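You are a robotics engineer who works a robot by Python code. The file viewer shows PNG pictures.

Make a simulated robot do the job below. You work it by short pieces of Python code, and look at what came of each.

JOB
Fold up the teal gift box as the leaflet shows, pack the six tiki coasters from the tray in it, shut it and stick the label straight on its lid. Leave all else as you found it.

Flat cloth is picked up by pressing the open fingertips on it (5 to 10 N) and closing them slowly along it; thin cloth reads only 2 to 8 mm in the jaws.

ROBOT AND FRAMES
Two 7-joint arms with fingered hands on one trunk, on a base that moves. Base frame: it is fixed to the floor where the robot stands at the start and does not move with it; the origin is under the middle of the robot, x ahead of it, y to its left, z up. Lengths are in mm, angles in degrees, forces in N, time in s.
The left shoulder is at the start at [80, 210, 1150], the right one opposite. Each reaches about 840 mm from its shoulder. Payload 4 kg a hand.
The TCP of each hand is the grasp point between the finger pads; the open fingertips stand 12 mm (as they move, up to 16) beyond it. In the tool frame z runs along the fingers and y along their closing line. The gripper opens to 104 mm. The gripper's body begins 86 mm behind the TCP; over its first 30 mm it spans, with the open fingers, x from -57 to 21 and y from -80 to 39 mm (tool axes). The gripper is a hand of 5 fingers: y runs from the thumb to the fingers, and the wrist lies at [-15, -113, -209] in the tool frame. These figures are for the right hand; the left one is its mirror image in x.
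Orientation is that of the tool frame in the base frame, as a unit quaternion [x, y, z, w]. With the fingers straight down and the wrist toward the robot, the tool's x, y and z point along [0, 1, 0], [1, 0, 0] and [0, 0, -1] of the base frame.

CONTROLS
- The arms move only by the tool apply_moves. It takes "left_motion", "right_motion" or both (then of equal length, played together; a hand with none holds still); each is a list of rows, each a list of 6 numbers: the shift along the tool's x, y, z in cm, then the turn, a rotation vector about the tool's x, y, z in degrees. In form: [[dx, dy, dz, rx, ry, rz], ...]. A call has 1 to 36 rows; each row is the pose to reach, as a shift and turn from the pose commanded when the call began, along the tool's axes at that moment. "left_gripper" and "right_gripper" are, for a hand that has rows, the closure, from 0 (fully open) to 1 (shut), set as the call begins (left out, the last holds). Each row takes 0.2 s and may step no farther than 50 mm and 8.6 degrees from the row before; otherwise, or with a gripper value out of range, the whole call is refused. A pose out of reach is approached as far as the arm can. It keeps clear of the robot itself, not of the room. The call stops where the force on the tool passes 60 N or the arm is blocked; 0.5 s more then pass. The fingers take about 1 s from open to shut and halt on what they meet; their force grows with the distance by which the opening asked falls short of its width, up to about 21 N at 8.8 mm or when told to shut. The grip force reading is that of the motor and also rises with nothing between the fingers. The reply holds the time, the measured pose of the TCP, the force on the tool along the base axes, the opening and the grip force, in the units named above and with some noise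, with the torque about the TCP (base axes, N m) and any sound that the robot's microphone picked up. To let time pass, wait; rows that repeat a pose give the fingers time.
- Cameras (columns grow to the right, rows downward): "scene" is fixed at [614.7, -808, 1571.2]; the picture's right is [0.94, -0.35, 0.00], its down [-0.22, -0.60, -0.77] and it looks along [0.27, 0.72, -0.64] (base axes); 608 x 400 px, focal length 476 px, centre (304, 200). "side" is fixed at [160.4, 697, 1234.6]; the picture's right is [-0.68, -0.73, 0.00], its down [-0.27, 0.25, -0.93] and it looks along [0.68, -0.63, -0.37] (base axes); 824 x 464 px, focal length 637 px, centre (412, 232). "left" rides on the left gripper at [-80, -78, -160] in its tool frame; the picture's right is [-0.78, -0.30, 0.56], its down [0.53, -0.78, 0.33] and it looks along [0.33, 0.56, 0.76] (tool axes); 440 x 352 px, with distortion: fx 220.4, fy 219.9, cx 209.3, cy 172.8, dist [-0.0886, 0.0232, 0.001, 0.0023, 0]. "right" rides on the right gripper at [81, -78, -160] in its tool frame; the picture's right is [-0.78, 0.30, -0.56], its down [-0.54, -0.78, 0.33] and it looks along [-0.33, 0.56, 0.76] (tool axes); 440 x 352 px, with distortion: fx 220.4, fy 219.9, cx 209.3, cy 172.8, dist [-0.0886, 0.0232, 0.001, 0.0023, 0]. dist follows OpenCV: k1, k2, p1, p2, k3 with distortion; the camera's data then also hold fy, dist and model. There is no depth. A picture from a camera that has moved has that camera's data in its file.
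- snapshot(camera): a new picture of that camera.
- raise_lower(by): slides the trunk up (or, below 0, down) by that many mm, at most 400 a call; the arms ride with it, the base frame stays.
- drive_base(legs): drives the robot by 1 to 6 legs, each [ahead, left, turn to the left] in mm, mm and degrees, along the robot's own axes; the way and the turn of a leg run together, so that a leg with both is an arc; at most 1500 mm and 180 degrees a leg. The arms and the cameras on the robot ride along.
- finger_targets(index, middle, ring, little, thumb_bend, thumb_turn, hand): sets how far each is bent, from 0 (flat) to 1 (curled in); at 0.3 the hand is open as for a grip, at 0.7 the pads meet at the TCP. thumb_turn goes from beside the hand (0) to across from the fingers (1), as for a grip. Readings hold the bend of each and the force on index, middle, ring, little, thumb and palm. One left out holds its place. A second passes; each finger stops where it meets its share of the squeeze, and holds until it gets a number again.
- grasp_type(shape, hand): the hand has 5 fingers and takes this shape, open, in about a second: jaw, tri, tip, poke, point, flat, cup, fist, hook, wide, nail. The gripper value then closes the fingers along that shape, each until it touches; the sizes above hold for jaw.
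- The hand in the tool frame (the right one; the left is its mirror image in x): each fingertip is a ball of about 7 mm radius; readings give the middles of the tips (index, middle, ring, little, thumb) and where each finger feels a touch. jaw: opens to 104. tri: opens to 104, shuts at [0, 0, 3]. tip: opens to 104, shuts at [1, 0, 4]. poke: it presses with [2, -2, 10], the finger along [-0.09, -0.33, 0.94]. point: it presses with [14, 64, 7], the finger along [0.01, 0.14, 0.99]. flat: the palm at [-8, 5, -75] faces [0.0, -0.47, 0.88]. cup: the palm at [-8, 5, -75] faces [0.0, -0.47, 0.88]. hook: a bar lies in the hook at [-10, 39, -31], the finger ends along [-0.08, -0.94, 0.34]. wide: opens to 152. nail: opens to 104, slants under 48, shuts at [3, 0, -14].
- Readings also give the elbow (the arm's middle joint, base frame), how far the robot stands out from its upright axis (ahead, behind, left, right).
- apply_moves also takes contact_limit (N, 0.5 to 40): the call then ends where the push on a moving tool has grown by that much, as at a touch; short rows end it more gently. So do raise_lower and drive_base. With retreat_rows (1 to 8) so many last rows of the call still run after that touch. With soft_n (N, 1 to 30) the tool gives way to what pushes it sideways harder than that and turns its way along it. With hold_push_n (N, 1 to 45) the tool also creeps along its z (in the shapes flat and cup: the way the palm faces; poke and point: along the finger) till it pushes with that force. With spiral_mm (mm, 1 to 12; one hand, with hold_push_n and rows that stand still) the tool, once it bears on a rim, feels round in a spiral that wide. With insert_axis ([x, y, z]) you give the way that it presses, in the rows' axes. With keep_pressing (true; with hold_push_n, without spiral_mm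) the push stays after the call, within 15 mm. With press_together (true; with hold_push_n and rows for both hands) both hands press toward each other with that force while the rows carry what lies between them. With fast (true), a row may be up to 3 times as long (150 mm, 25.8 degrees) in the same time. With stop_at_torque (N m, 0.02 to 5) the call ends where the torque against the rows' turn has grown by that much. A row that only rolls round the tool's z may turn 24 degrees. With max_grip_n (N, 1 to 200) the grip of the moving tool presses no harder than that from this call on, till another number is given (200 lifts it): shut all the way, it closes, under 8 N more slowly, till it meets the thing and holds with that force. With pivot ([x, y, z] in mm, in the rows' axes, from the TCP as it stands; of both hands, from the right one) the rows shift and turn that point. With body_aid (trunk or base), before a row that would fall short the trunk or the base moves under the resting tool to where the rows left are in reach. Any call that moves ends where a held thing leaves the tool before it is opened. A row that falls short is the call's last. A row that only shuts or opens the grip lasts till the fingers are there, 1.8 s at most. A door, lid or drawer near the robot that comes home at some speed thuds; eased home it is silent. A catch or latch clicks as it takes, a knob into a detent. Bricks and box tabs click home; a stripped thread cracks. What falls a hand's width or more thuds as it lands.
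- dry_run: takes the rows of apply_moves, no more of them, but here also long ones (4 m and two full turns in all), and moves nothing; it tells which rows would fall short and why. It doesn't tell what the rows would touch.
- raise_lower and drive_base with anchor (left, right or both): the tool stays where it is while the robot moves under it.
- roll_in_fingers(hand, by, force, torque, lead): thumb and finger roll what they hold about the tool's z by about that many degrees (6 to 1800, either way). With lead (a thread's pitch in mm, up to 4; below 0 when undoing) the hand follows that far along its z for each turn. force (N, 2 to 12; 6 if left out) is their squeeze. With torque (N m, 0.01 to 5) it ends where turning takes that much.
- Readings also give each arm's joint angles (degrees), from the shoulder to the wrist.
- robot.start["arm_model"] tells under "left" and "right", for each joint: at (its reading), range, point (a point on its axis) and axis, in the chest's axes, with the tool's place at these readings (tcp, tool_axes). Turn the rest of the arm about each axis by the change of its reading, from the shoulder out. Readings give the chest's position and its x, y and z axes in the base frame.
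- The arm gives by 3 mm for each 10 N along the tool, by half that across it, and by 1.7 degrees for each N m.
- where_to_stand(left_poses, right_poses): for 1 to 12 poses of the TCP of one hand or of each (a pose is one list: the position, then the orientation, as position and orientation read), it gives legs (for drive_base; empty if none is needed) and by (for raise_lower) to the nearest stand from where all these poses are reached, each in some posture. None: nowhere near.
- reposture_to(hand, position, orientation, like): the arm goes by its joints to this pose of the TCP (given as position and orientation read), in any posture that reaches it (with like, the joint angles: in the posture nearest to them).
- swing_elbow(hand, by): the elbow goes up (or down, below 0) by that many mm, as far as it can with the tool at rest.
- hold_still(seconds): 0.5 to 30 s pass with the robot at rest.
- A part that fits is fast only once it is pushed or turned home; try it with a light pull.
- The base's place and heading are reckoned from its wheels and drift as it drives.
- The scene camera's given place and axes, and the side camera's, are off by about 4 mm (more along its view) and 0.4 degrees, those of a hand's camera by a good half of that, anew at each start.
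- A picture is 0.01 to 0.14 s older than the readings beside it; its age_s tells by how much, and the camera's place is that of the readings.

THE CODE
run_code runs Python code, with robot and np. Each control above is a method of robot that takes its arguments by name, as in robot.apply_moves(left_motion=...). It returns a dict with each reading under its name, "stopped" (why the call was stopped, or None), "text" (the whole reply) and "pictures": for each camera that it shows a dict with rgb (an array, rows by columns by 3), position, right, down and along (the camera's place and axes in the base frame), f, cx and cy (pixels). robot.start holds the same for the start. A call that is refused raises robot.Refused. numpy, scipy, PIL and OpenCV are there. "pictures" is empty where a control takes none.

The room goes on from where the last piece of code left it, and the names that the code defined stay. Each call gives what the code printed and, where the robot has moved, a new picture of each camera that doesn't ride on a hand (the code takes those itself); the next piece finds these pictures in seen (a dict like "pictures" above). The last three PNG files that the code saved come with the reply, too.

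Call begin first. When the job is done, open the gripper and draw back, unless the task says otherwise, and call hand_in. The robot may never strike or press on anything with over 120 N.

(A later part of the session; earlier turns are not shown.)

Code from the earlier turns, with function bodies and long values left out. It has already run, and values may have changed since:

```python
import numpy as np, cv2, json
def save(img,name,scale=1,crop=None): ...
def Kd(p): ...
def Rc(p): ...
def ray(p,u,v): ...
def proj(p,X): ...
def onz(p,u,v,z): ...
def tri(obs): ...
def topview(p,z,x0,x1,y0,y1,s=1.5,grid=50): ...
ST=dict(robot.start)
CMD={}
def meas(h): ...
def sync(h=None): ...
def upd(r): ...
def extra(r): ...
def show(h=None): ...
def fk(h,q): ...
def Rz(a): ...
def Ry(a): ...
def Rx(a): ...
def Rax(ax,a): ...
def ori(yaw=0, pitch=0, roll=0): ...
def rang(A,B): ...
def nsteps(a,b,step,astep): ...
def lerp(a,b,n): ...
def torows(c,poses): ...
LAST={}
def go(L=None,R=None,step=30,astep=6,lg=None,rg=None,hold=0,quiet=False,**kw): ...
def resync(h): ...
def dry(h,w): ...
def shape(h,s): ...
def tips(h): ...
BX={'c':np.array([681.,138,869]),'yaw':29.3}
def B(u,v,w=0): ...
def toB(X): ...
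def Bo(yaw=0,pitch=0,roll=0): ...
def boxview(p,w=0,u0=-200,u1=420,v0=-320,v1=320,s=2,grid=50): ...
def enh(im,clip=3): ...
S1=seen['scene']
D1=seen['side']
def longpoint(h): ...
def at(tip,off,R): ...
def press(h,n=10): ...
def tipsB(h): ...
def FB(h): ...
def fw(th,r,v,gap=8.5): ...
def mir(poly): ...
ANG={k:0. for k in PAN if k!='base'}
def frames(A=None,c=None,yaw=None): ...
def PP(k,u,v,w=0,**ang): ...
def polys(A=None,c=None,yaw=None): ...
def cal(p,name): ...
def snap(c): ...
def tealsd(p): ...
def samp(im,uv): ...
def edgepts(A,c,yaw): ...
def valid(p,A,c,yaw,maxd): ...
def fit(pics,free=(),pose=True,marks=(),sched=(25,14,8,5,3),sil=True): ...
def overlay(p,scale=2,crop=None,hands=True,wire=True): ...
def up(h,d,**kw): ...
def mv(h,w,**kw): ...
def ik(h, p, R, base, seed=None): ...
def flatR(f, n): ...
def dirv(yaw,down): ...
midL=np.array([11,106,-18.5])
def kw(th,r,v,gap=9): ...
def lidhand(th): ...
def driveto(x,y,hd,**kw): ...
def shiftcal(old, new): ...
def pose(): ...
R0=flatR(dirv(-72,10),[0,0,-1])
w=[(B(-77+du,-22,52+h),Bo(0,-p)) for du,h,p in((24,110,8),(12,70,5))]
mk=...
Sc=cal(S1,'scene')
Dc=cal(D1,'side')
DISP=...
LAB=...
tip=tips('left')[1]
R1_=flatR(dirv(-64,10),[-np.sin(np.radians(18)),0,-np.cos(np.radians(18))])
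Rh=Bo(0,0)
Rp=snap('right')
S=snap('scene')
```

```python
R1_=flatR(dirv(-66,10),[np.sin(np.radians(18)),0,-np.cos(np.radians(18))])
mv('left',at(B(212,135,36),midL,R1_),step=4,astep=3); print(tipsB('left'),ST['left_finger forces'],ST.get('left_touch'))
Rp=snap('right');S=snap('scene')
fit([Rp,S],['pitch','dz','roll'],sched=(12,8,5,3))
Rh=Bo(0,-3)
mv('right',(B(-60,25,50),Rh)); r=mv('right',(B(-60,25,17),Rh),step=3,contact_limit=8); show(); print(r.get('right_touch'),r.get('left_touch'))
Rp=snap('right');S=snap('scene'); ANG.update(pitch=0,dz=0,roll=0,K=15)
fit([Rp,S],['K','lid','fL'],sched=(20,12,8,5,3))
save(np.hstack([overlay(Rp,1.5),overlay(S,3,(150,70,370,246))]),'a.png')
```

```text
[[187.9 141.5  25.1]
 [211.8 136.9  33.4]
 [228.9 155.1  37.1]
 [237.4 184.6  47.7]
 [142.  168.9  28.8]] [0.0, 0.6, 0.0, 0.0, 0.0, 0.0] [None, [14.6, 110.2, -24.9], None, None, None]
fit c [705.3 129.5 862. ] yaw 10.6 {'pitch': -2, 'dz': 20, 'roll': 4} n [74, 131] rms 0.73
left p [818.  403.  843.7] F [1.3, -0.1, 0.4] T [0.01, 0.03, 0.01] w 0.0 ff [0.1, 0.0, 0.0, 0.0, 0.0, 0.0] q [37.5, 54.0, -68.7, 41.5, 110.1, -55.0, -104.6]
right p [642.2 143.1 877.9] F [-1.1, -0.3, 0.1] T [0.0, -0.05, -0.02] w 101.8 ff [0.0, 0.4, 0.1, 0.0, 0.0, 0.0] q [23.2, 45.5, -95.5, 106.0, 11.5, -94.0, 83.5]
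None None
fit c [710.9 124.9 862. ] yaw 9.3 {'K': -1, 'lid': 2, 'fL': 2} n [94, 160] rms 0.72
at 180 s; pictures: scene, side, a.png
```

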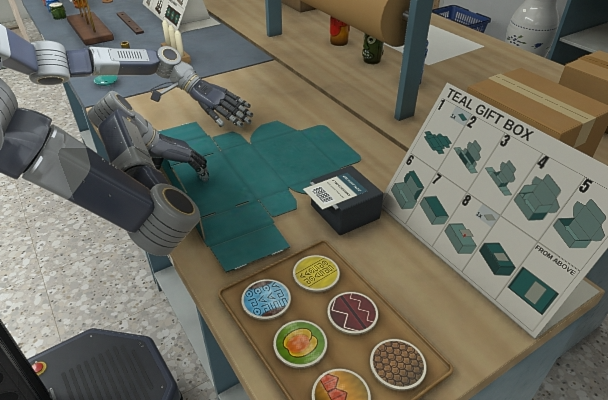

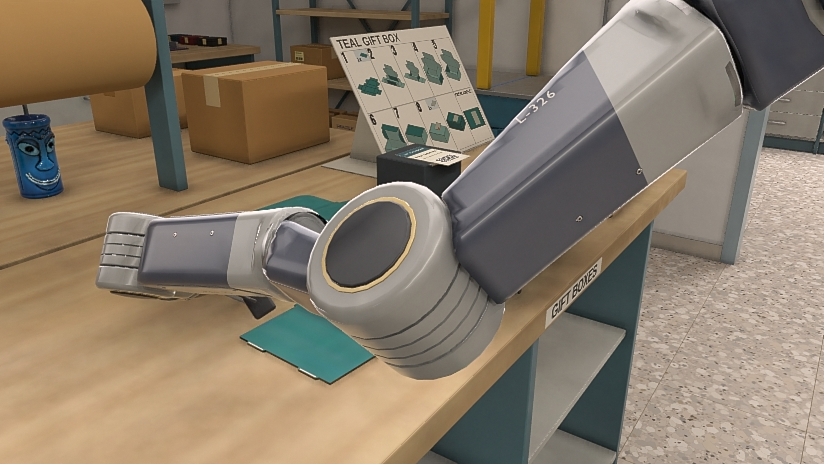

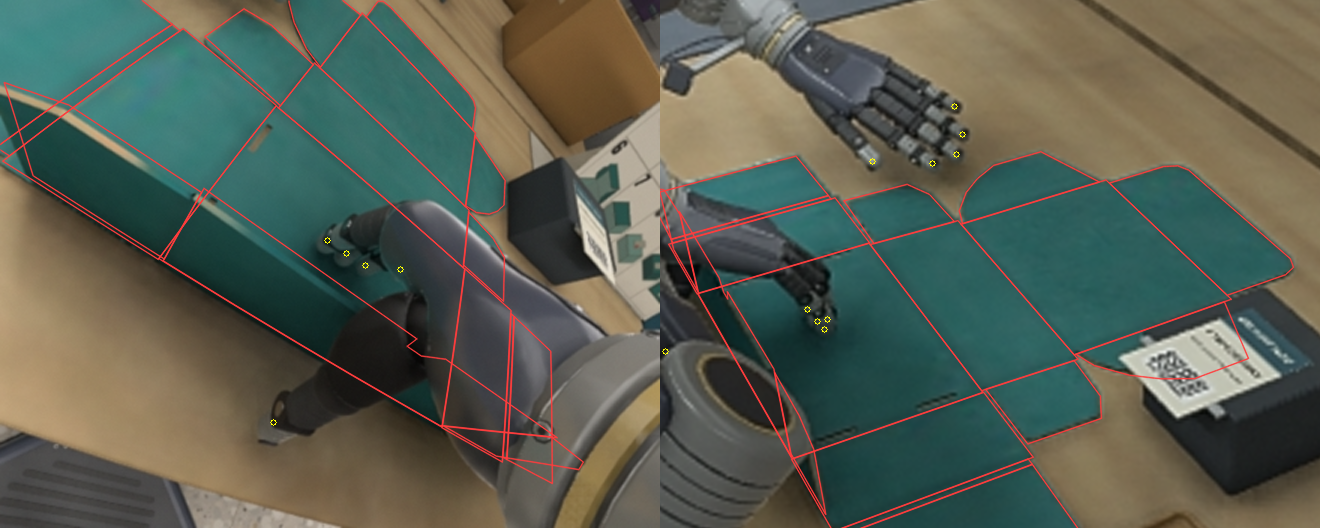

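```python
ANG.update(K=0,lid=0,fL=0,eKL=0,F=90)
up('right',110)
mv('left',[(CMD['left'][0]+[0,0,120],CMD['left'][1]),(B(40,260,230),Bo(-30,0))]); shape('left','jaw')
def look(names=('side','scene','left','right')): return [snap(n) for n in names]
pics=look(); fit(pics,[])
def pinchF(h='right',v=35,z=52):
    Rg=Bo(0,0); g={h[0]+'g':0.4}
    mv(h,(B(-77,v,125),Rg),**g); mv(h,(B(-77,v,z),Rg)); g={h[0]+'g':1.0}
    mv(h,CMD[h],hold=6,**g); show(h)
pinchF('right',55)
def carry(h,c,yaw,lift=4,**kw):
    p,R=CMD[h]; c0,y0=pose(); w=[]
    for s in np.linspace(0,1,6):
        Rr=Rz((yaw-y0)*s); cc=c0+(np.array([c[0],c[1],c0[2]])-c0)*s
        w.append((cc+Rr@(p-c0)+[0,0,lift],Rr@R))
    w.append((w[-1][0]-[0,0,lift],w[-1][1])); r=mv(h,w,step=8,astep=2,**kw)
    BX['c']=np.array([c[0],c[1],c0[2]],float);BX['yaw']=yaw; return r
carry('right',(690,150),9.3+6)
pics=look(); fit(pics,[])
carry('right',(680,165),27)
pics=look(); fit(pics,[]); show('right'); print(toB(meas('right')[0]))
save(np.hstack([overlay(pics[2],1.5),overlay(pics[1],3,(130,70,350,246))]),'a.png')
```

```text
fit c [711.6 126.2 862. ] yaw 8.9 {} n [233, 155, 208, 165] rms 1.00
right p [629.7 170.2 914.6] F [0.4, -0.2, -0.5] T [0.05, 0.02, 0.07] w 0.0 ff [13.5, 3.1, 3.0, 1.0, 20.1, 0.1] q [12.1, 48.9, -89.3, 106.8, 12.1, -102.8, 88.5]
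fit c [686.8 141.5 862. ] yaw 11.0 {} n [241, 168, 184, 165] rms 0.98
fit c [678.3 163.9 862. ] yaw 25.9 {} n [244, 168, 158, 170] rms 0.92
right p [587.1 181.9 914.4] F [0.5, -1.5, 2.5] T [0.05, -0.01, -0.03] w 0.0 ff [17.6, 1.6, 2.5, 0.0, 21.7, 0.1] q [16.1, 51.2, -97.0, 113.2, 15.0, -91.5, 76.7]
[-74.2  56.   52.4]
at 196 s; pictures: scene, side, a.png
```

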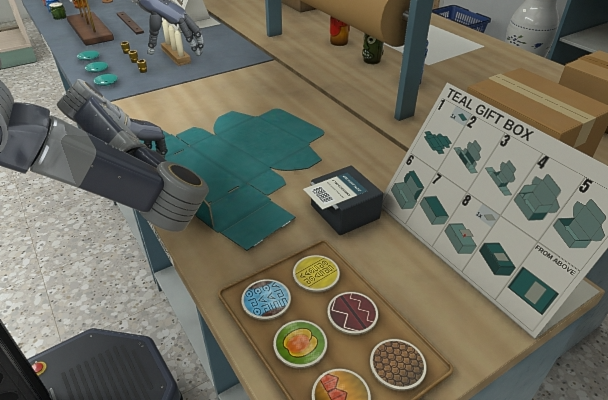

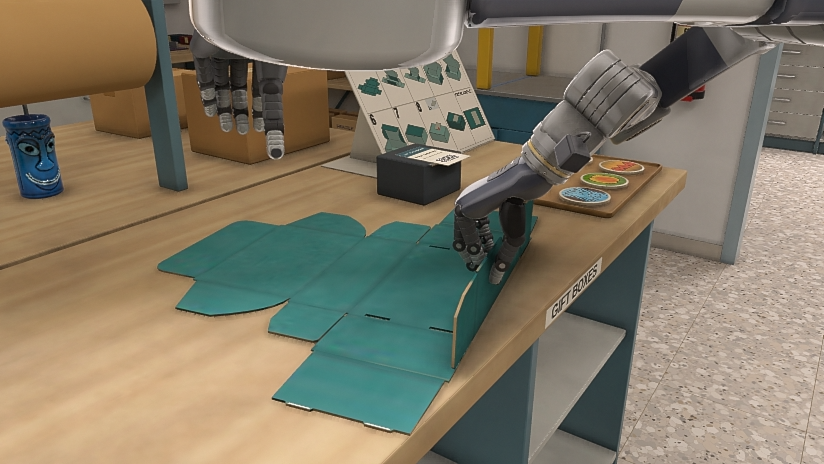

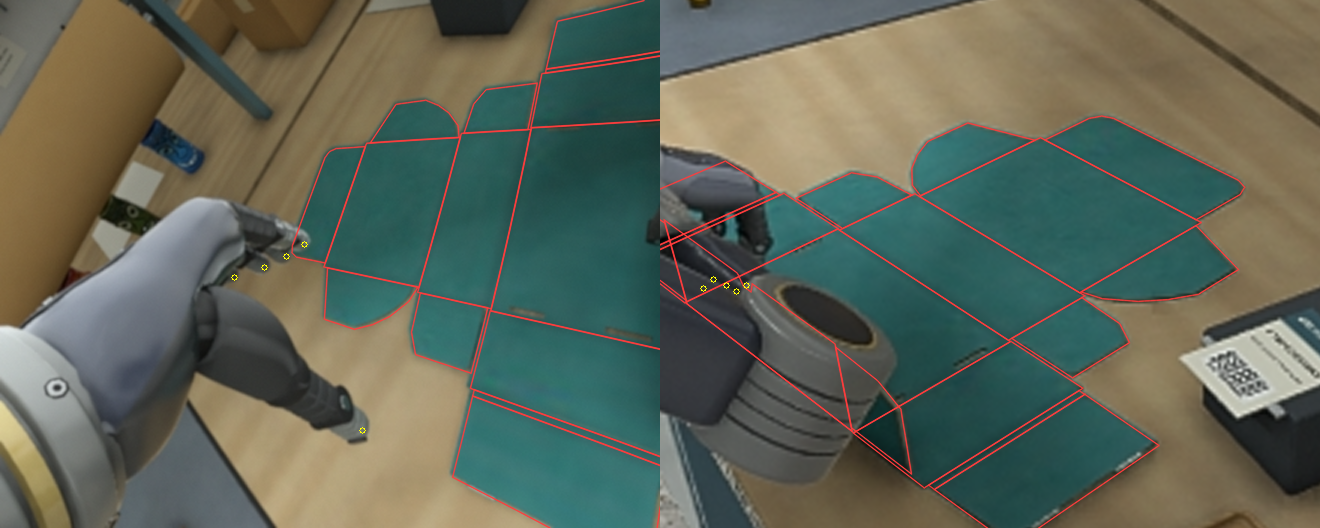

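```python
r=upd(robot.raise_lower(by=110,anchor='right')); sync('left'); print(r['stopped']); show()
Rl=Bo(-90,-3)
w=[(B(102,140,120),Rl),(B(102,140,30),Rl)]
print(dry('left',w+[(B(102,140,14),Rl)]))
G0=CMD['right']
def arcK(G,phi,k=0.75):
    h=B(76.5,0,-1); ax=Rz(BX['yaw'])@np.array([0,1.,0])
    return (h+Rax(ax,phi)@(G[0]-h),Rax(ax,phi*k)@G[1])
print([toB(arcK(G0,a)[0]) for a in (20,55)])
print(dry('right',[arcK(G0,a) for a in (10,20,30,40,50,55)]))
mv('left',w); r=mv('left',(B(102,140,14),Rl),step=3,contact_limit=5); press('left',20); print(tipsB('left'),toB(ST['left_elbow']))
```

```text
None
left p [ 707.7  386.2 1197.9] F [0.1, 0.7, -0.3] T [0.02, 0.0, 0.0] w 102.1 ff [0.1, 0.0, 0.0, 0.0, 0.1, 0.0] q [58.8, 91.3, -81.3, 94.8, 91.7, -61.5, 0.7]
right p [587.5 182.2 914.1] F [0.0, -0.6, 3.8] T [-0.01, 0.03, -0.04] w 0.0 ff [17.8, 1.0, 2.7, 0.0, 22.0, 0.1] q [20.8, 43.6, -111.2, 99.0, 3.3, -74.9, 82.6]
every row is in reach
left fingertips at the last pose, as now bent (base frame): [[730.0, 281.0, 870.0], [746.0, 287.0, 869.0], [760.0, 295.0, 873.0], [771.0, 305.0, 890.0], [684.0, 390.0, 878.0]]
[array([-48.1,  55.5, 100.7]), array([ 32.8,  55.5, 153.8])]
every row is in reach
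right fingertips at the last pose, as now bent (base frame): [[680.0, 234.0, 1011.0], [688.0, 221.0, 1011.0], [698.0, 206.0, 1014.0], [712.0, 198.0, 1021.0], [675.0, 225.0, 1021.0]]
left p [710.3 337.4 875.3] F [-3.0, 3.0, 19.0] T [-1.01, -0.59, -0.09] w 101.0 ff [0.0, 19.3, 0.0, 0.1, 0.0, 0.1] q [39.7, 54.4, -91.7, 53.7, 98.7, -54.6, -78.4]
[[ 98.8  83.4   8.9]
 [114.8  83.6   9.4]
 [132.   82.6  13.5]
 [146.6  87.6  30.2]
 [105.3 202.   13.6]] [-116.5  405.4  326. ]
at 205 s; pictures: scene, side
```

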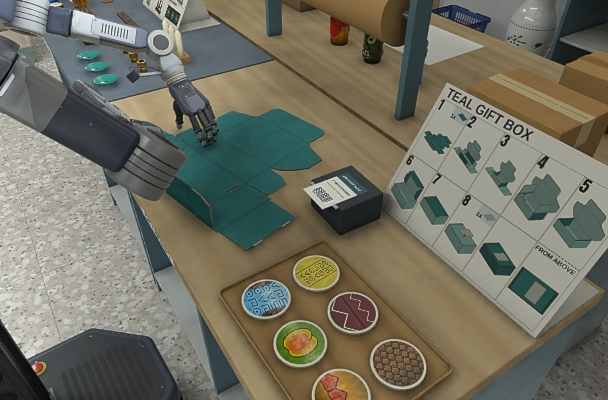

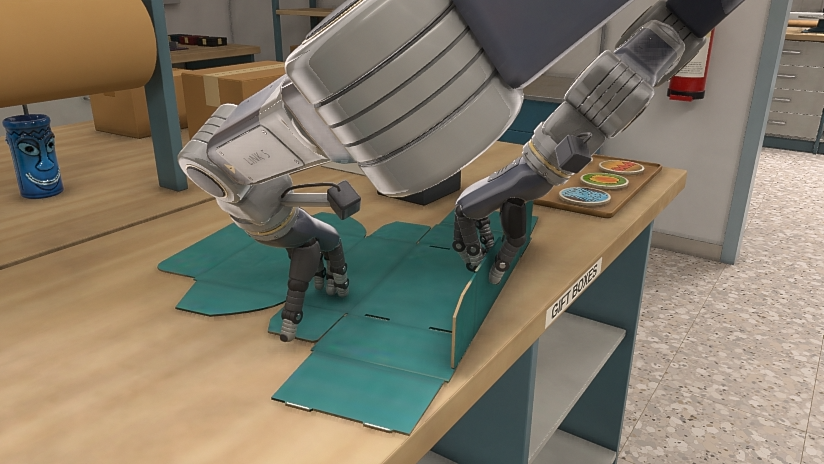

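```python
G0=(G0[0]+[0,0,1.0],G0[1])
for a in (10,20,30,40,48,55):
    r=mv('right',[arcK(G0,a-4),arcK(G0,a)],step=6,astep=2,hold=2,contact_limit=8)
    print(a,toB(meas('right')[0]),FB('right'),FB('left'),ST['right_finger forces'])
    if r['stopped']: break
save(np.hstack([snap('left')['rgb'],snap('right')['rgb']]),'a.png',1.5)
```

```text
10 [-62.2  56.9  76.8] [-0.9 -0.7 -1.1] [-3.5  5.5 20.5] [12.9, 3.5, 2.3, 0.2, 19.9, 0.0]
20 [-47.4  57.2 100.1] [-0.9 -2.3 -1.7] [-2.4  5.4 19.8] [12.5, 3.4, 2.0, 0.6, 19.1, 0.1]
30 [-28.   56.2 121.2] [-1.8 -2.6 -2.2] [-2.9  5.3 20.3] [12.2, 3.0, 2.3, 1.3, 19.4, 0.1]
40 [ -4.3  57.  138.2] [-2.6 -1.4 -0.9] [-1.9  5.2 19.8] [12.1, 2.7, 2.0, 1.6, 19.9, 0.0]
48 [ 14.3  56.4 148.4] [-2.4 -3.   0.4] [-1.1  4.7 19.8] [12.2, 2.5, 1.6, 2.4, 21.1, 0.0]
55 [ 33.4  57.  154.1] [-2.8 -2.4  1.2] [-1.8  5.  20.4] [11.9, 2.4, 1.1, 3.1, 21.1, 0.0]
at 216 s; pictures: scene, side, a.png
```

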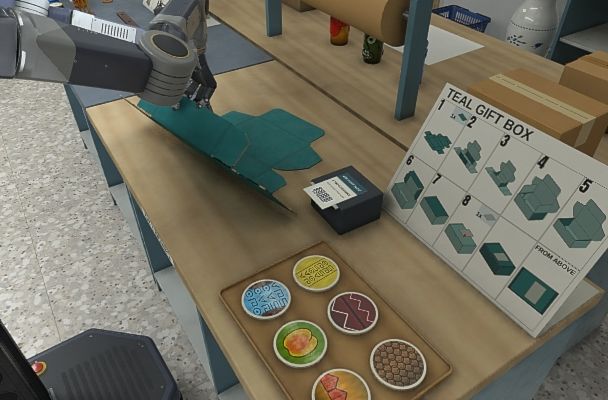

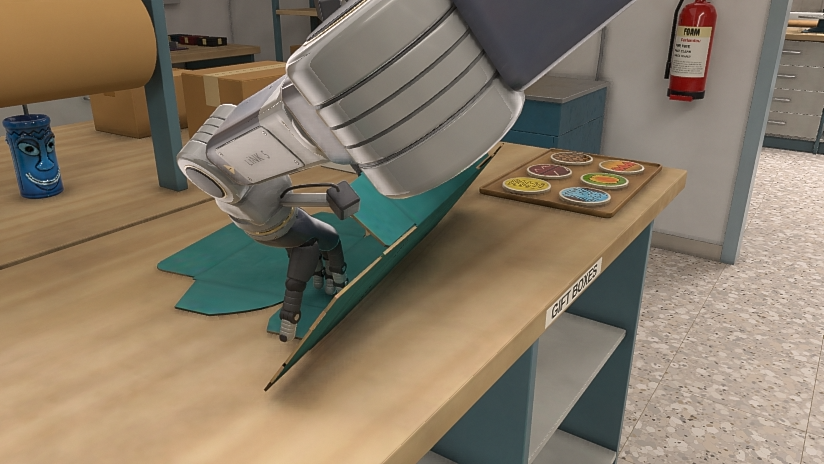

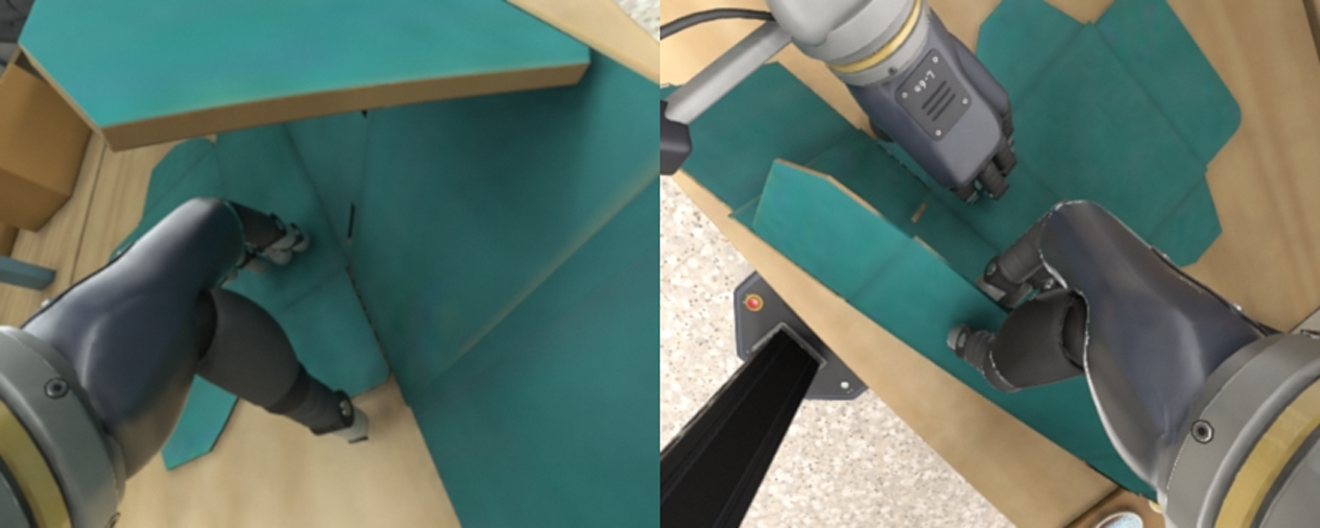

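```python
mv('right',[arcK(G0,a) for a in (59,50,42,35,28)],step=8,astep=3,hold=2); print(FB('right'))
p,R=CMD['left']; mv('left',[(p+[0,0,30],R),(B(130,260,110),R),(B(100,300,200),Bo(-70,0))])
mv('right',[arcK(G0,a) for a in (20,10,3,0)],step=6,astep=3,hold=2,contact_limit=6); print(FB('right'))
ANG['K']=28; pics=look(); fit(pics,['K','lid'])
save(np.hstack([overlay(pics[2],1.5),overlay(pics[1],3,(130,50,350,226))]),'a.png')
```

```text
[-0.8 -1.   0.5]
  OFF left 9.7 2.3 [ 7.5 -6.3 -0.3]
  stopped: None
[0.2 0.1 3.2]
fit c [677.7 164.3 862. ] yaw 25.1 {'K': 23, 'lid': 0} n [232, 191, 158, 184] rms 1.07
at 227 s; pictures: scene, side, a.png
```

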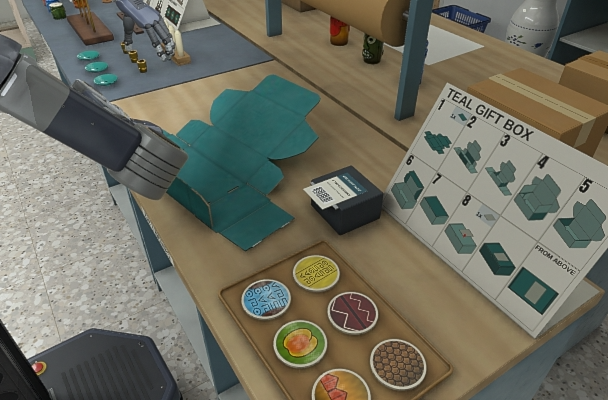

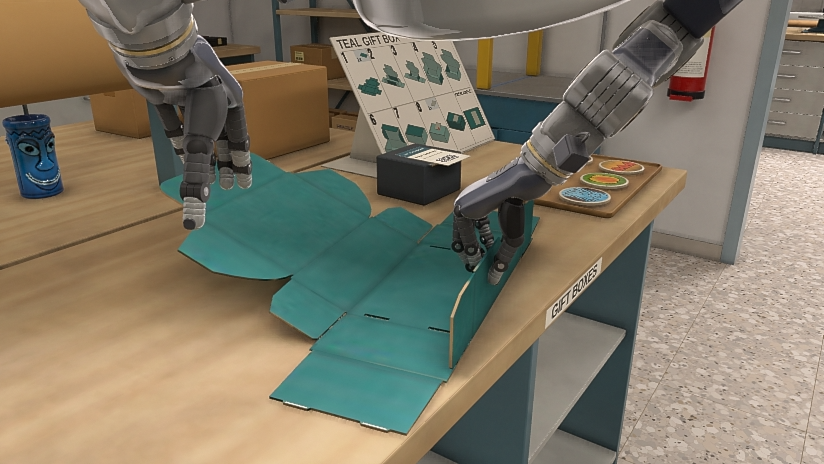

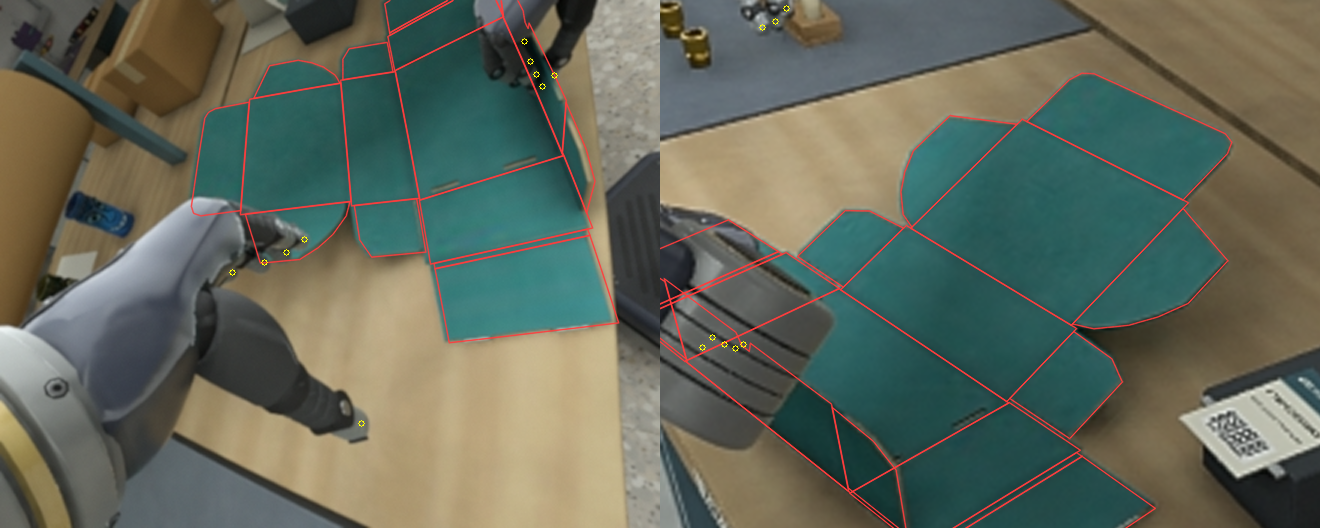

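```python
show('left'); print(ST['left_elbow'],LAST['r']['stopped'])
mv('right',CMD['right'],rg=0.4,hold=4); up('right',150)
mv('left',(B(80,280,290),Bo(-40,0))); show('left'); print(ST['left_elbow'])
r=upd(robot.raise_lower(by=-100));sync()
shape('left','flat')
pics=look(); fit(pics,['K','F','pitch','dz'])
save(np.hstack([overlay(pics[3],1.5),overlay(pics[1],3,(130,50,350,226))]),'a.png')
```

```text
left p [ 644.7  471.1 1061.6] F [0.3, 0.2, -0.1] T [0.01, 0.01, 0.0] w 99.1 ff [0.0, 0.0, 0.0, 0.0, 0.1, 0.0] q [70.0, 73.1, -88.1, 82.7, 99.9, -66.7, -53.1]
[275.2, 557.7, 1271.6] None
left p [ 629.4  451.6 1153.3] F [0.6, 0.6, 1.0] T [-0.01, -0.03, 0.01] w 99.1 ff [0.1, 0.0, 0.0, 0.1, 0.0, 0.0] q [78.6, 84.0, -84.8, 104.7, 88.4, -59.2, -5.1]
[231.0, 565.6, 1328.5]
fit c [682.6 165.3 862. ] yaw 26.0 {'K': 20, 'F': 77, 'pitch': 20, 'dz': 27} n [163, 133, 159, 131] rms 0.80
at 236 s; pictures: scene, side, a.png
```

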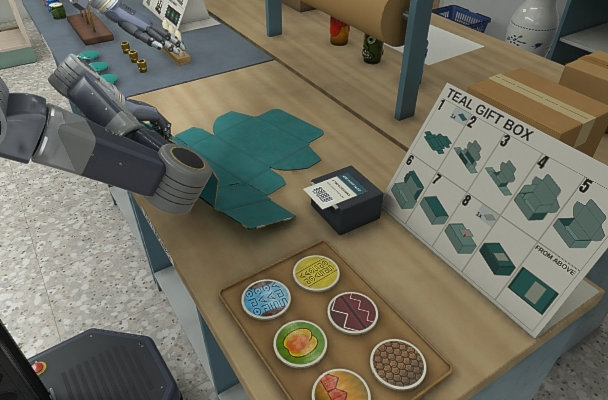

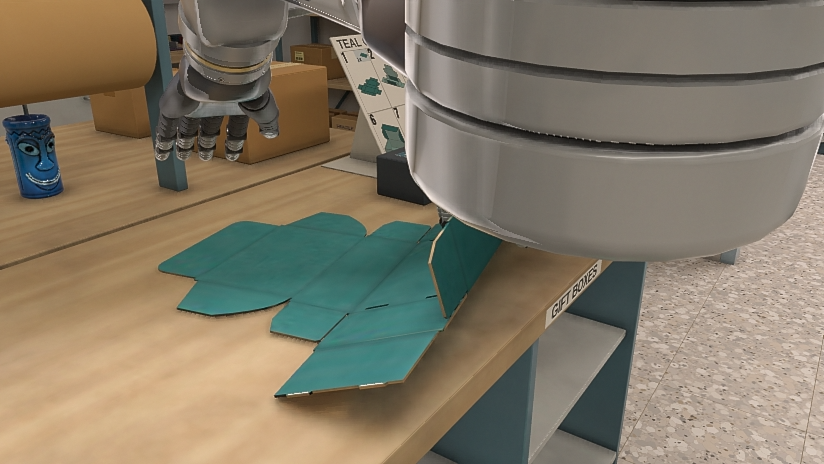

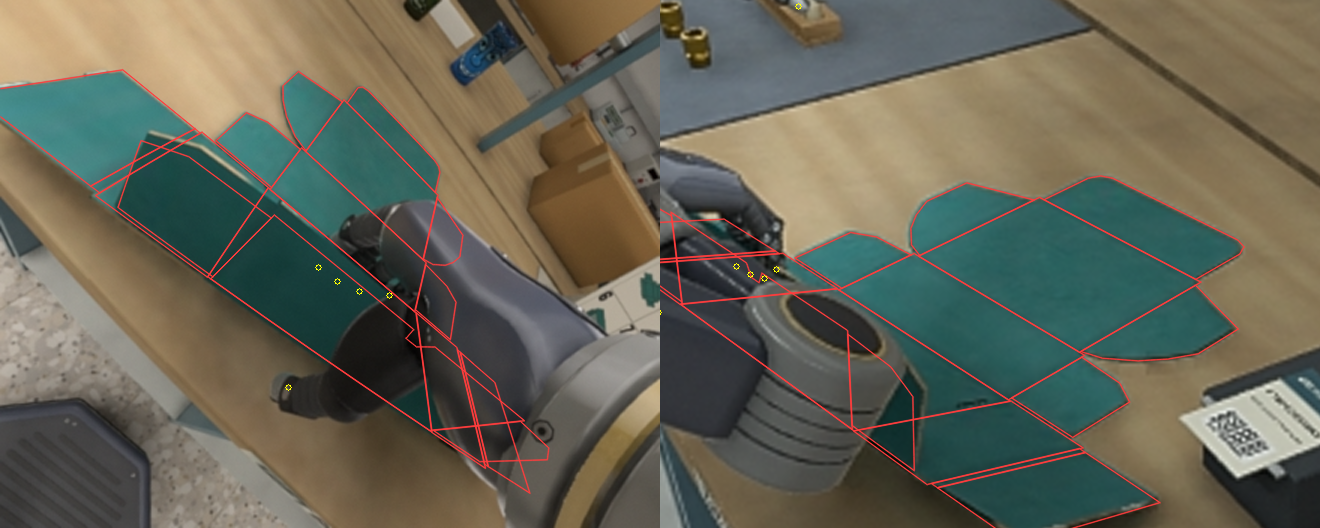

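```python
BX['c']=np.array([677.7,164.3,862]);BX['yaw']=25.3;ANG.update(pitch=0,dz=0,F=87,K=23)
Rh=Bo(0,-3)
mv('right',(B(-55,45,150),Rh),rg=0); mv('right',(B(-55,45,90),Rh),step=10)
r=mv('right',[(B(-58,45,45),Rh),(B(-61,45,16),Rh)],step=4,contact_limit=6); press('right',20); print(tipsB('right'),ST.get('right_touch'))
pics=look(); fit(pics,['K'])
def lidhand(th,v=85,r=150):
    s=np.clip(th/100,0,1); ro=np.radians(min(th,80))
    return at(kw(th,r,v,11),midL,flatR(dirv(-76-4*s,6+9*s),[np.sin(ro),0,-np.cos(ro)]))
R0=lidhand(15)[1]
w=[at(B(150,300,200),midL,flatR(dirv(-50,25),[0,0,-1])),at(B(215,230,90),midL,R0),lidhand(15,220),lidhand(15,85)]
print(dry('left',w+[lidhand(t) for t in (30,50,70,90,110,125)]))
```

```text
right p [603.2 180.9 874.3] F [-3.7, -1.9, 20.2] T [0.34, -1.14, -0.03] w 96.2 ff [0.1, 19.7, 0.0, 0.0, 0.2, 0.1] q [18.4, 46.0, -100.7, 105.0, 8.9, -86.0, 80.0]
[[  -2.3   53.4    8.5]
 [  -1.7   34.5    8.5]
 [  -0.1   19.2   12.5]
 [  -5.1    4.8   29.9]
 [-119.3   47.6   10.2]] [None, [-10.6, 61.5, 10.9], None, None, None]
fit c [677.1 163.8 862. ] yaw 25.7 {'K': 22} n [185, 163, 129, 75] rms 0.87
every row is in reach
left fingertips at the last pose, as now bent (base frame): [[630.0, 257.0, 969.0], [639.0, 240.0, 989.0], [639.0, 244.0, 1011.0], [633.0, 265.0, 1039.0], [593.0, 291.0, 954.0]]
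at 246 s; pictures: scene, side
```

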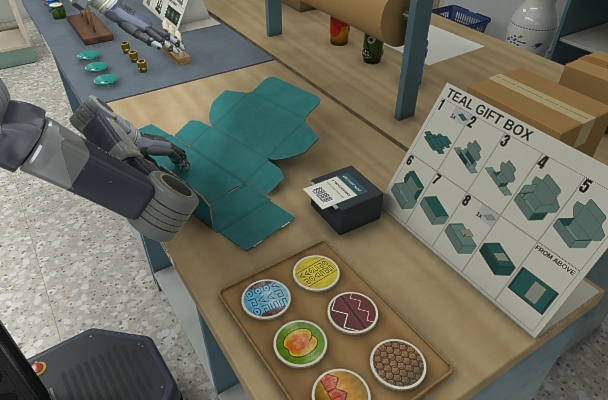

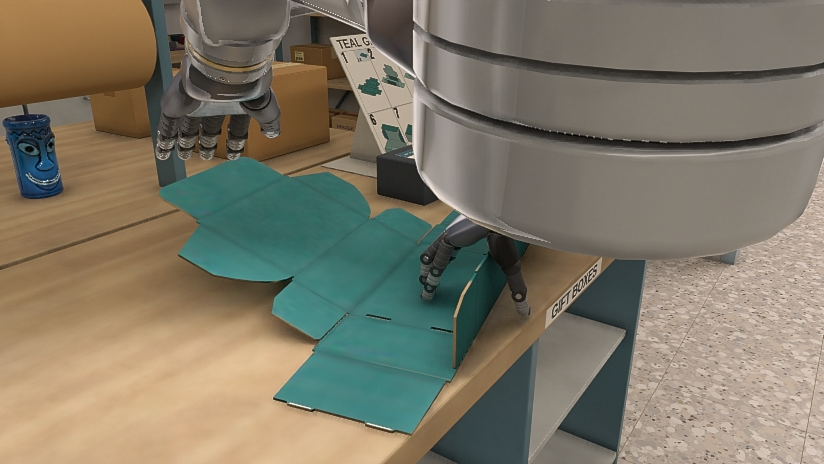

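```python
CAMP=np.array([160,703,1230.])
def elb(h='left'): e=np.array(ST[h+'_elbow']); return toB(e).round(), round(np.linalg.norm(e-CAMP))
r=upd(robot.swing_elbow(hand='left',by=-90)); sync('left'); print(elb())
R0=lidhand(12)[1]
w=[at(B(150,300,200),midL,flatR(dirv(-50,25),[0,0,-1])),at(B(200,250,100),midL,R0),at(B(222,215,26),midL,R0)]
for x in w: mv('left',x); print(elb(),tipsB('left')[1])
r=mv('left',[at(B(226,150,24),midL,R0),at(B(226,85,24),midL,R0)],step=8,contact_limit=4); print(tipsB('left'),r.get('left_touch'),elb())
save(np.hstack([snap('left')['rgb'],snap('right')['rgb']]),'a.png',1.5)
```

```text
(array([-218.,  528.,  279.]), 204)
(array([-264.,  535.,  264.]), 206) [154.1 300.7 200.8]
(array([-169.,  458.,  224.]), 297) [199.4 247.9 100.5]
(array([-125.,  416.,  221.]), 346) [223.3 211.9  27. ]
[[204.5  93.5  15.6]
 [227.7  85.   24.2]
 [246.5  99.1  30.8]
 [261.9 129.8  34. ]
 [165.  129.5  21.8]] None (array([-134.,  386.,  193.]), 381)
at 262 s; pictures: scene, side, a.png
```

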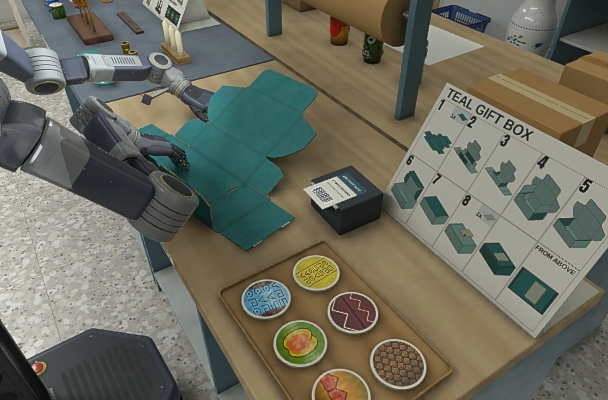

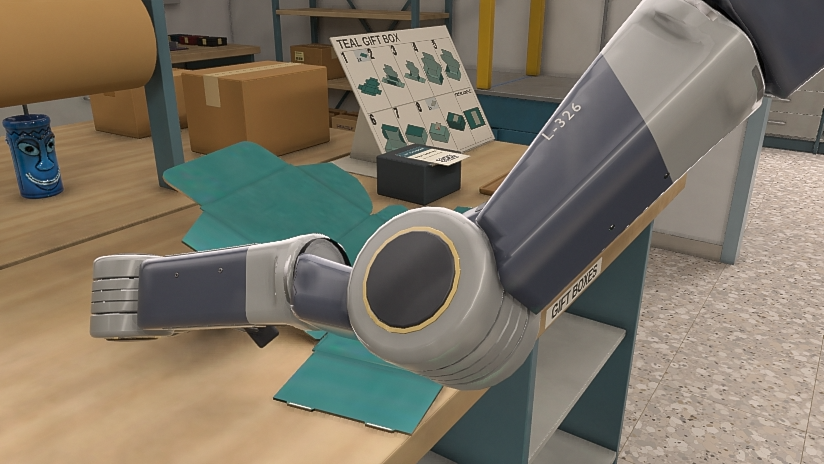

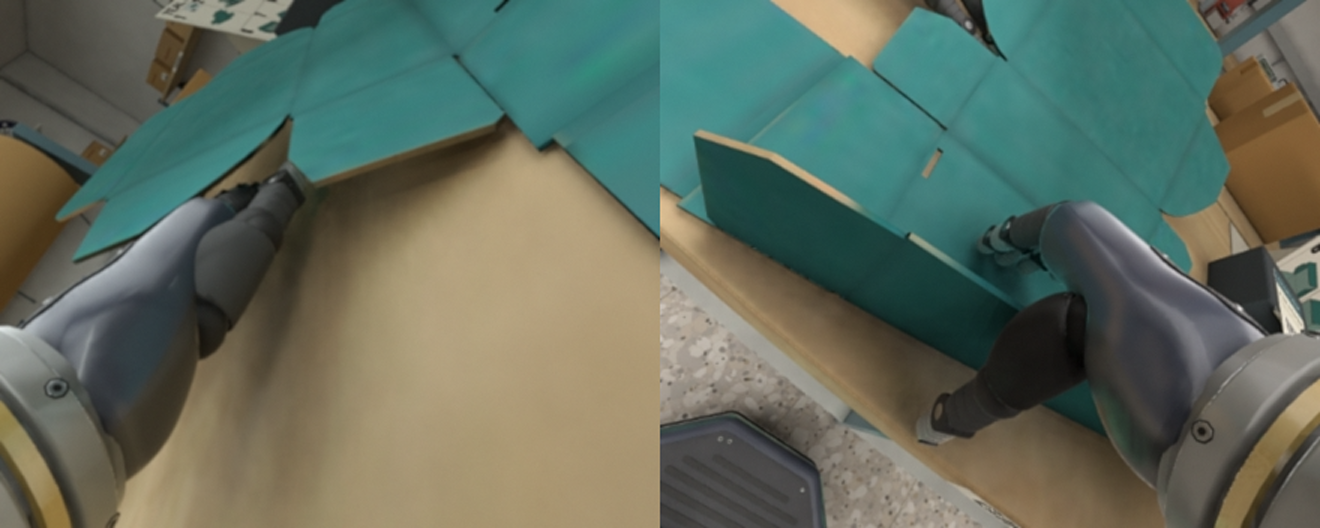

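```python
def camB(h,P_=None):
    p,R=P_ if P_ else meas(h); return toB(p+R@np.array([-80 if h=='left' else 81,-78,-160]))
def lidhand(th,v=80,r=145):
    ro=np.radians(min(th,80))
    return at(kw(th,r,v,11),midL,flatR(dirv(np.interp(th,[12,45],[-76,-88]),np.interp(th,[12,50,100,125],[6,6,18,25])),[np.sin(ro),0,-np.cos(ro)]))
ths=(20,30,45,60,75,90,100,110,120)
print(dry('left',[lidhand(t) for t in ths])); print([camB('left',lidhand(t)).round() for t in ths])
for t in (30,45,60,75,90,100):
    r=mv('left',[lidhand(t-7),lidhand(t)],step=10,astep=3,hold=2)
    print(t,tipsB('left')[1],FB('left'),FB('right'),r['left_finger forces'],elb(),ST['left_joint angles'][-1])
    if r['stopped'] or np.linalg.norm(FB('left'))>8: break
save(np.hstack([snap('left')['rgb'],snap('right')['rgb']]),'a.png',1.5)
```

```text
every row is in reach
left fingertips at the last pose, as now bent (base frame): [[649.0, 262.0, 974.0], [656.0, 242.0, 990.0], [659.0, 243.0, 1013.0], [658.0, 260.0, 1043.0], [615.0, 302.0, 966.0]]
[array([ 76., 284.,  66.]), array([ 81., 295.,  72.]), array([ 88., 309.,  79.]), array([ 73., 313.,  92.]), array([ 58., 318., 107.]), array([ 28., 321., 125.]), array([  3., 322., 134.]), array([-22., 322., 142.]), array([-45., 322., 144.])]
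30 [207.8  79.4  58.9] [ 0.5 -0.2 -0.8] [-4.   0.3 20.5] [0.1, 0.0, 0.0, 0.0, 0.0, 1.0] (array([-146.,  401.,  190.]), 367) -120.8
45 [187.6  79.9  90. ] [ 0.6  0.2 -1.1] [-4.6  0.1 20. ] [0.0, 0.0, 0.0, 0.0, 0.0, 1.4] (array([-161.,  408.,  186.]), 360) -134.0
60 [161.1  80.2 118.5] [ 1.1  0.5 -1.3] [-4.6 -0.7 21.1] [0.1, 0.8, 0.0, 0.0, 0.0, 1.0] (array([-194.,  413.,  167.]), 361) -140.3
75 [127.5  79.6 135.7] [ 1.   0.2 -0.4] [-5.  -0.3 20.9] [0.0, 0.9, 0.0, 0.0, 0.0, 0.5] (array([-230.,  414.,  149.]), 368) -149.2
90 [ 89.1  79.6 142.5] [ 1.   0.3 -0.2] [-4.4 -0.4 20.4] [0.1, 0.6, 0.0, 0.0, 0.0, 0.9] (array([-261.,  409.,  135.]), 382) -148.6
100 [ 63.9  82.3 143. ] [1.4 0.  0.2] [-4.2  0.  20.5] [0.0, 0.0, 0.0, 0.0, 1.4, 0.0] (array([-280.,  401.,  130.]), 393) -145.8
at 275 s; pictures: scene, side, a.png
```

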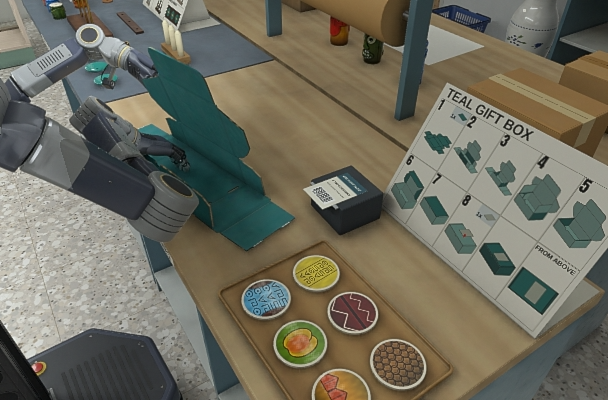

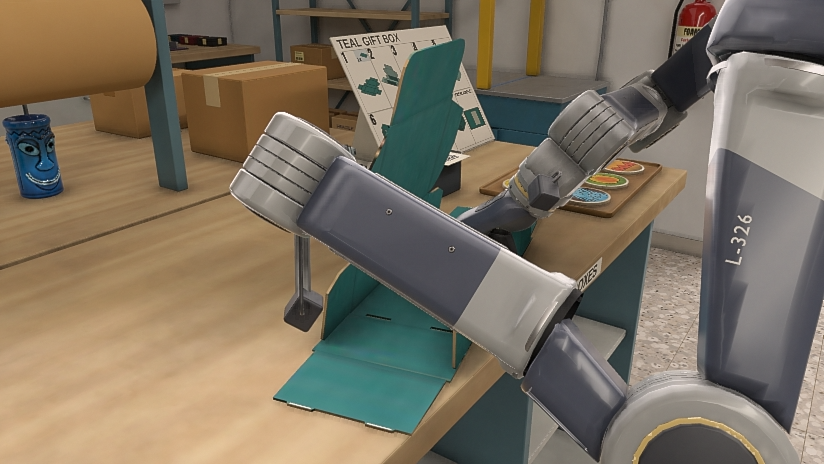

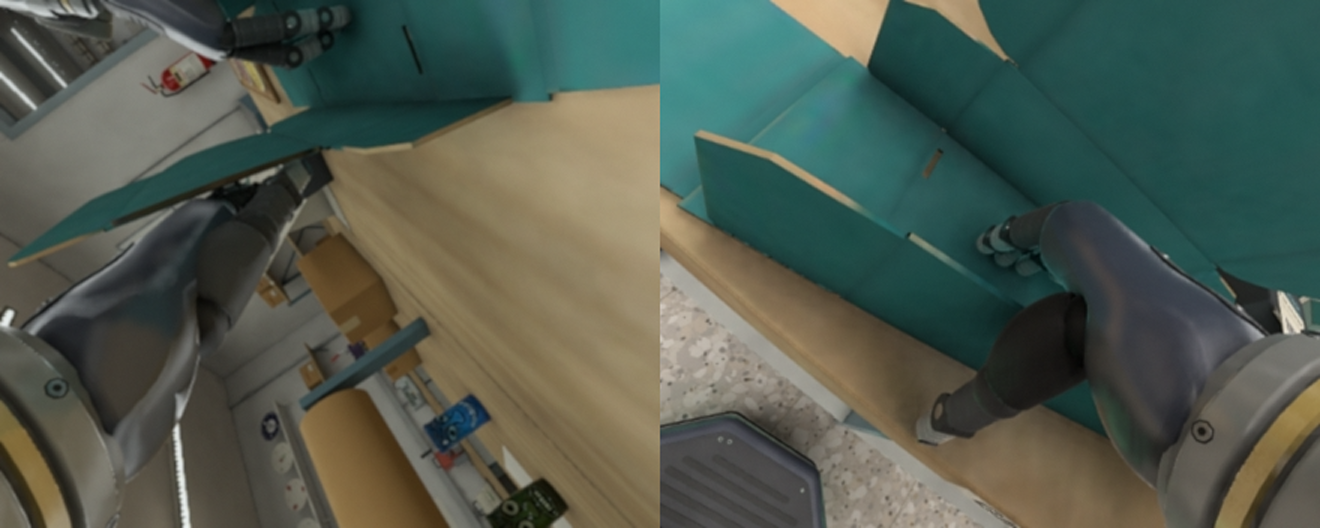

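```python
for t in (110,120):
    r=mv('left',[lidhand(t-5,75,135),lidhand(t,75,130)],step=8,astep=3,hold=3)
    print(t,tipsB('left')[1],FB('left'),FB('right'),r['left_finger forces'],elb(),ST['left_joint angles'][-1])
pics=look(); ANG.update(K=120,lid=5); fit(pics,['K','lid'],pose=False); a=overlay(pics[2],1.5)
mv('left',[lidhand(t,75,130) for t in (105,90,75,65)],step=12,astep=4,hold=2)
pics=look(); ANG.update(K=85,lid=0); fit(pics,['K','lid','eKL','fL'],sched=(30,15,8,5,3))
save(np.hstack([a,overlay(pics[2],1.5),overlay(pics[1],2.4,(100,30,340,250))]),'a.png')
```

```text
110 [ 43.9  76.3 124.1] [ 1.2 -0.   0.9] [-4.3 -0.2 20.2] [0.0, 0.1, 0.0, 0.0, 1.3, 0.1] (array([-299.,  393.,  122.]), 407) -146.0
120 [ 23.   75.7 114.9] [1.5 2.1 0.8] [-3.9  0.  20.3] [0.1, 0.0, 0.0, 0.0, 3.6, 0.1] (array([-313.,  375.,  116.]), 427) -145.4
fit c [677.1 163.8 862. ] yaw 25.7 {'K': 125, 'lid': 2} n [125, 157, 51, 22] rms 1.03
fit c [676.8 163.4 862. ] yaw 25.8 {'K': 93, 'lid': 1, 'eKL': 2, 'fL': 3} n [166, 140, 73, 30] rms 0.85
at 286 s; pictures: scene, side, a.png
```

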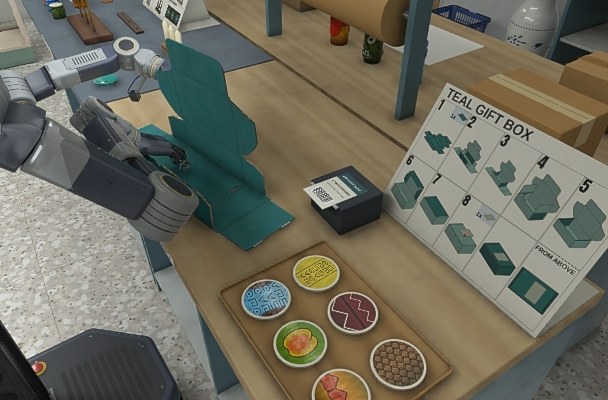

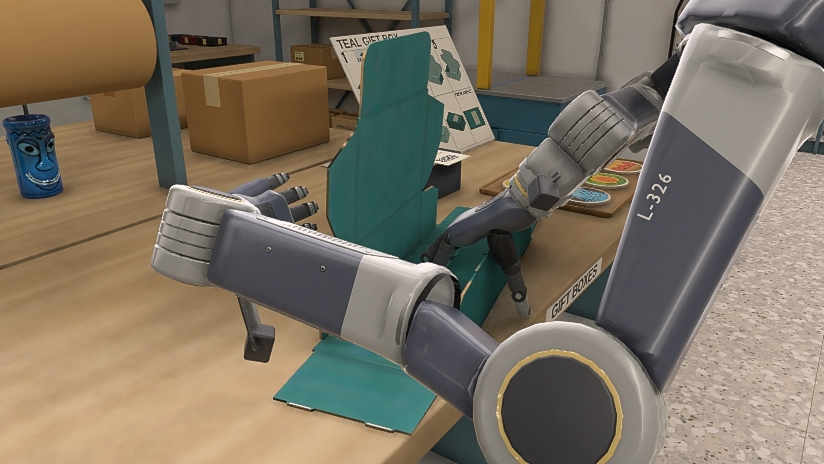

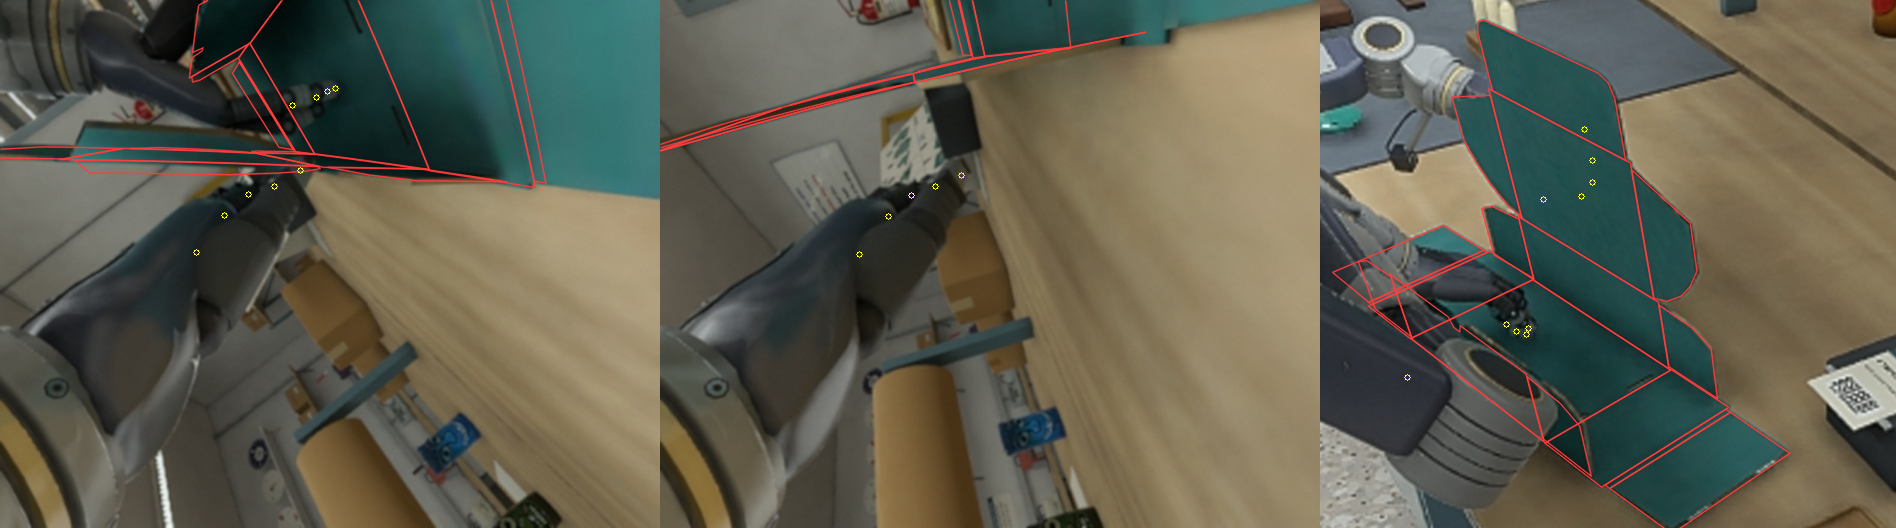

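```python
p,R=lidhand(65,260,130)
mv('left',[(p,R),at(B(90,250,130),midL,flatR(dirv(-70,20),[0,0,-1])),(B(-20,230,140),Bo(-55,0))]); print(elb())
offL=longpoint('left')
mv('right',[(B(-62,45,110),CMD['right'][1]),(B(-80,-150,170),Bo(35,0))])
pics=look(); fit(pics,['K','F','lid','eKL','eKR','eFL','eFR','fL','fR','T'],sched=(12,8,5,3))
save(np.hstack([overlay(pics[2],2),overlay(pics[3],2)]),'a.png')
```

```text
(array([-275.,  490.,  200.]), 281)
left [0.05, 0.07, 0.87, 0.87, 1.0, 0.17] [[-11.2, 91.5, -19.9], [11.9, 96.8, -9.5], [22.7, -24.3, -33.2], [36.0, -21.5, -38.7], [-36.2, 38.9, -43.9]]
  OFF right 6.4 2.3 [ 4.8 -2.3 -3.6]
  stopped: None
fit c [694.3 167.7 862. ] yaw 34.0 {'K': 99, 'F': 104, 'lid': -1, 'eKL': 1, 'eKR': 0, 'eFL': 0, 'eFR': 155, 'fL': 222, 'fR': 3, 'T': 1} n [136, 119, 149, 140] rms 1.01
at 301 s; pictures: scene, side, a.png
```

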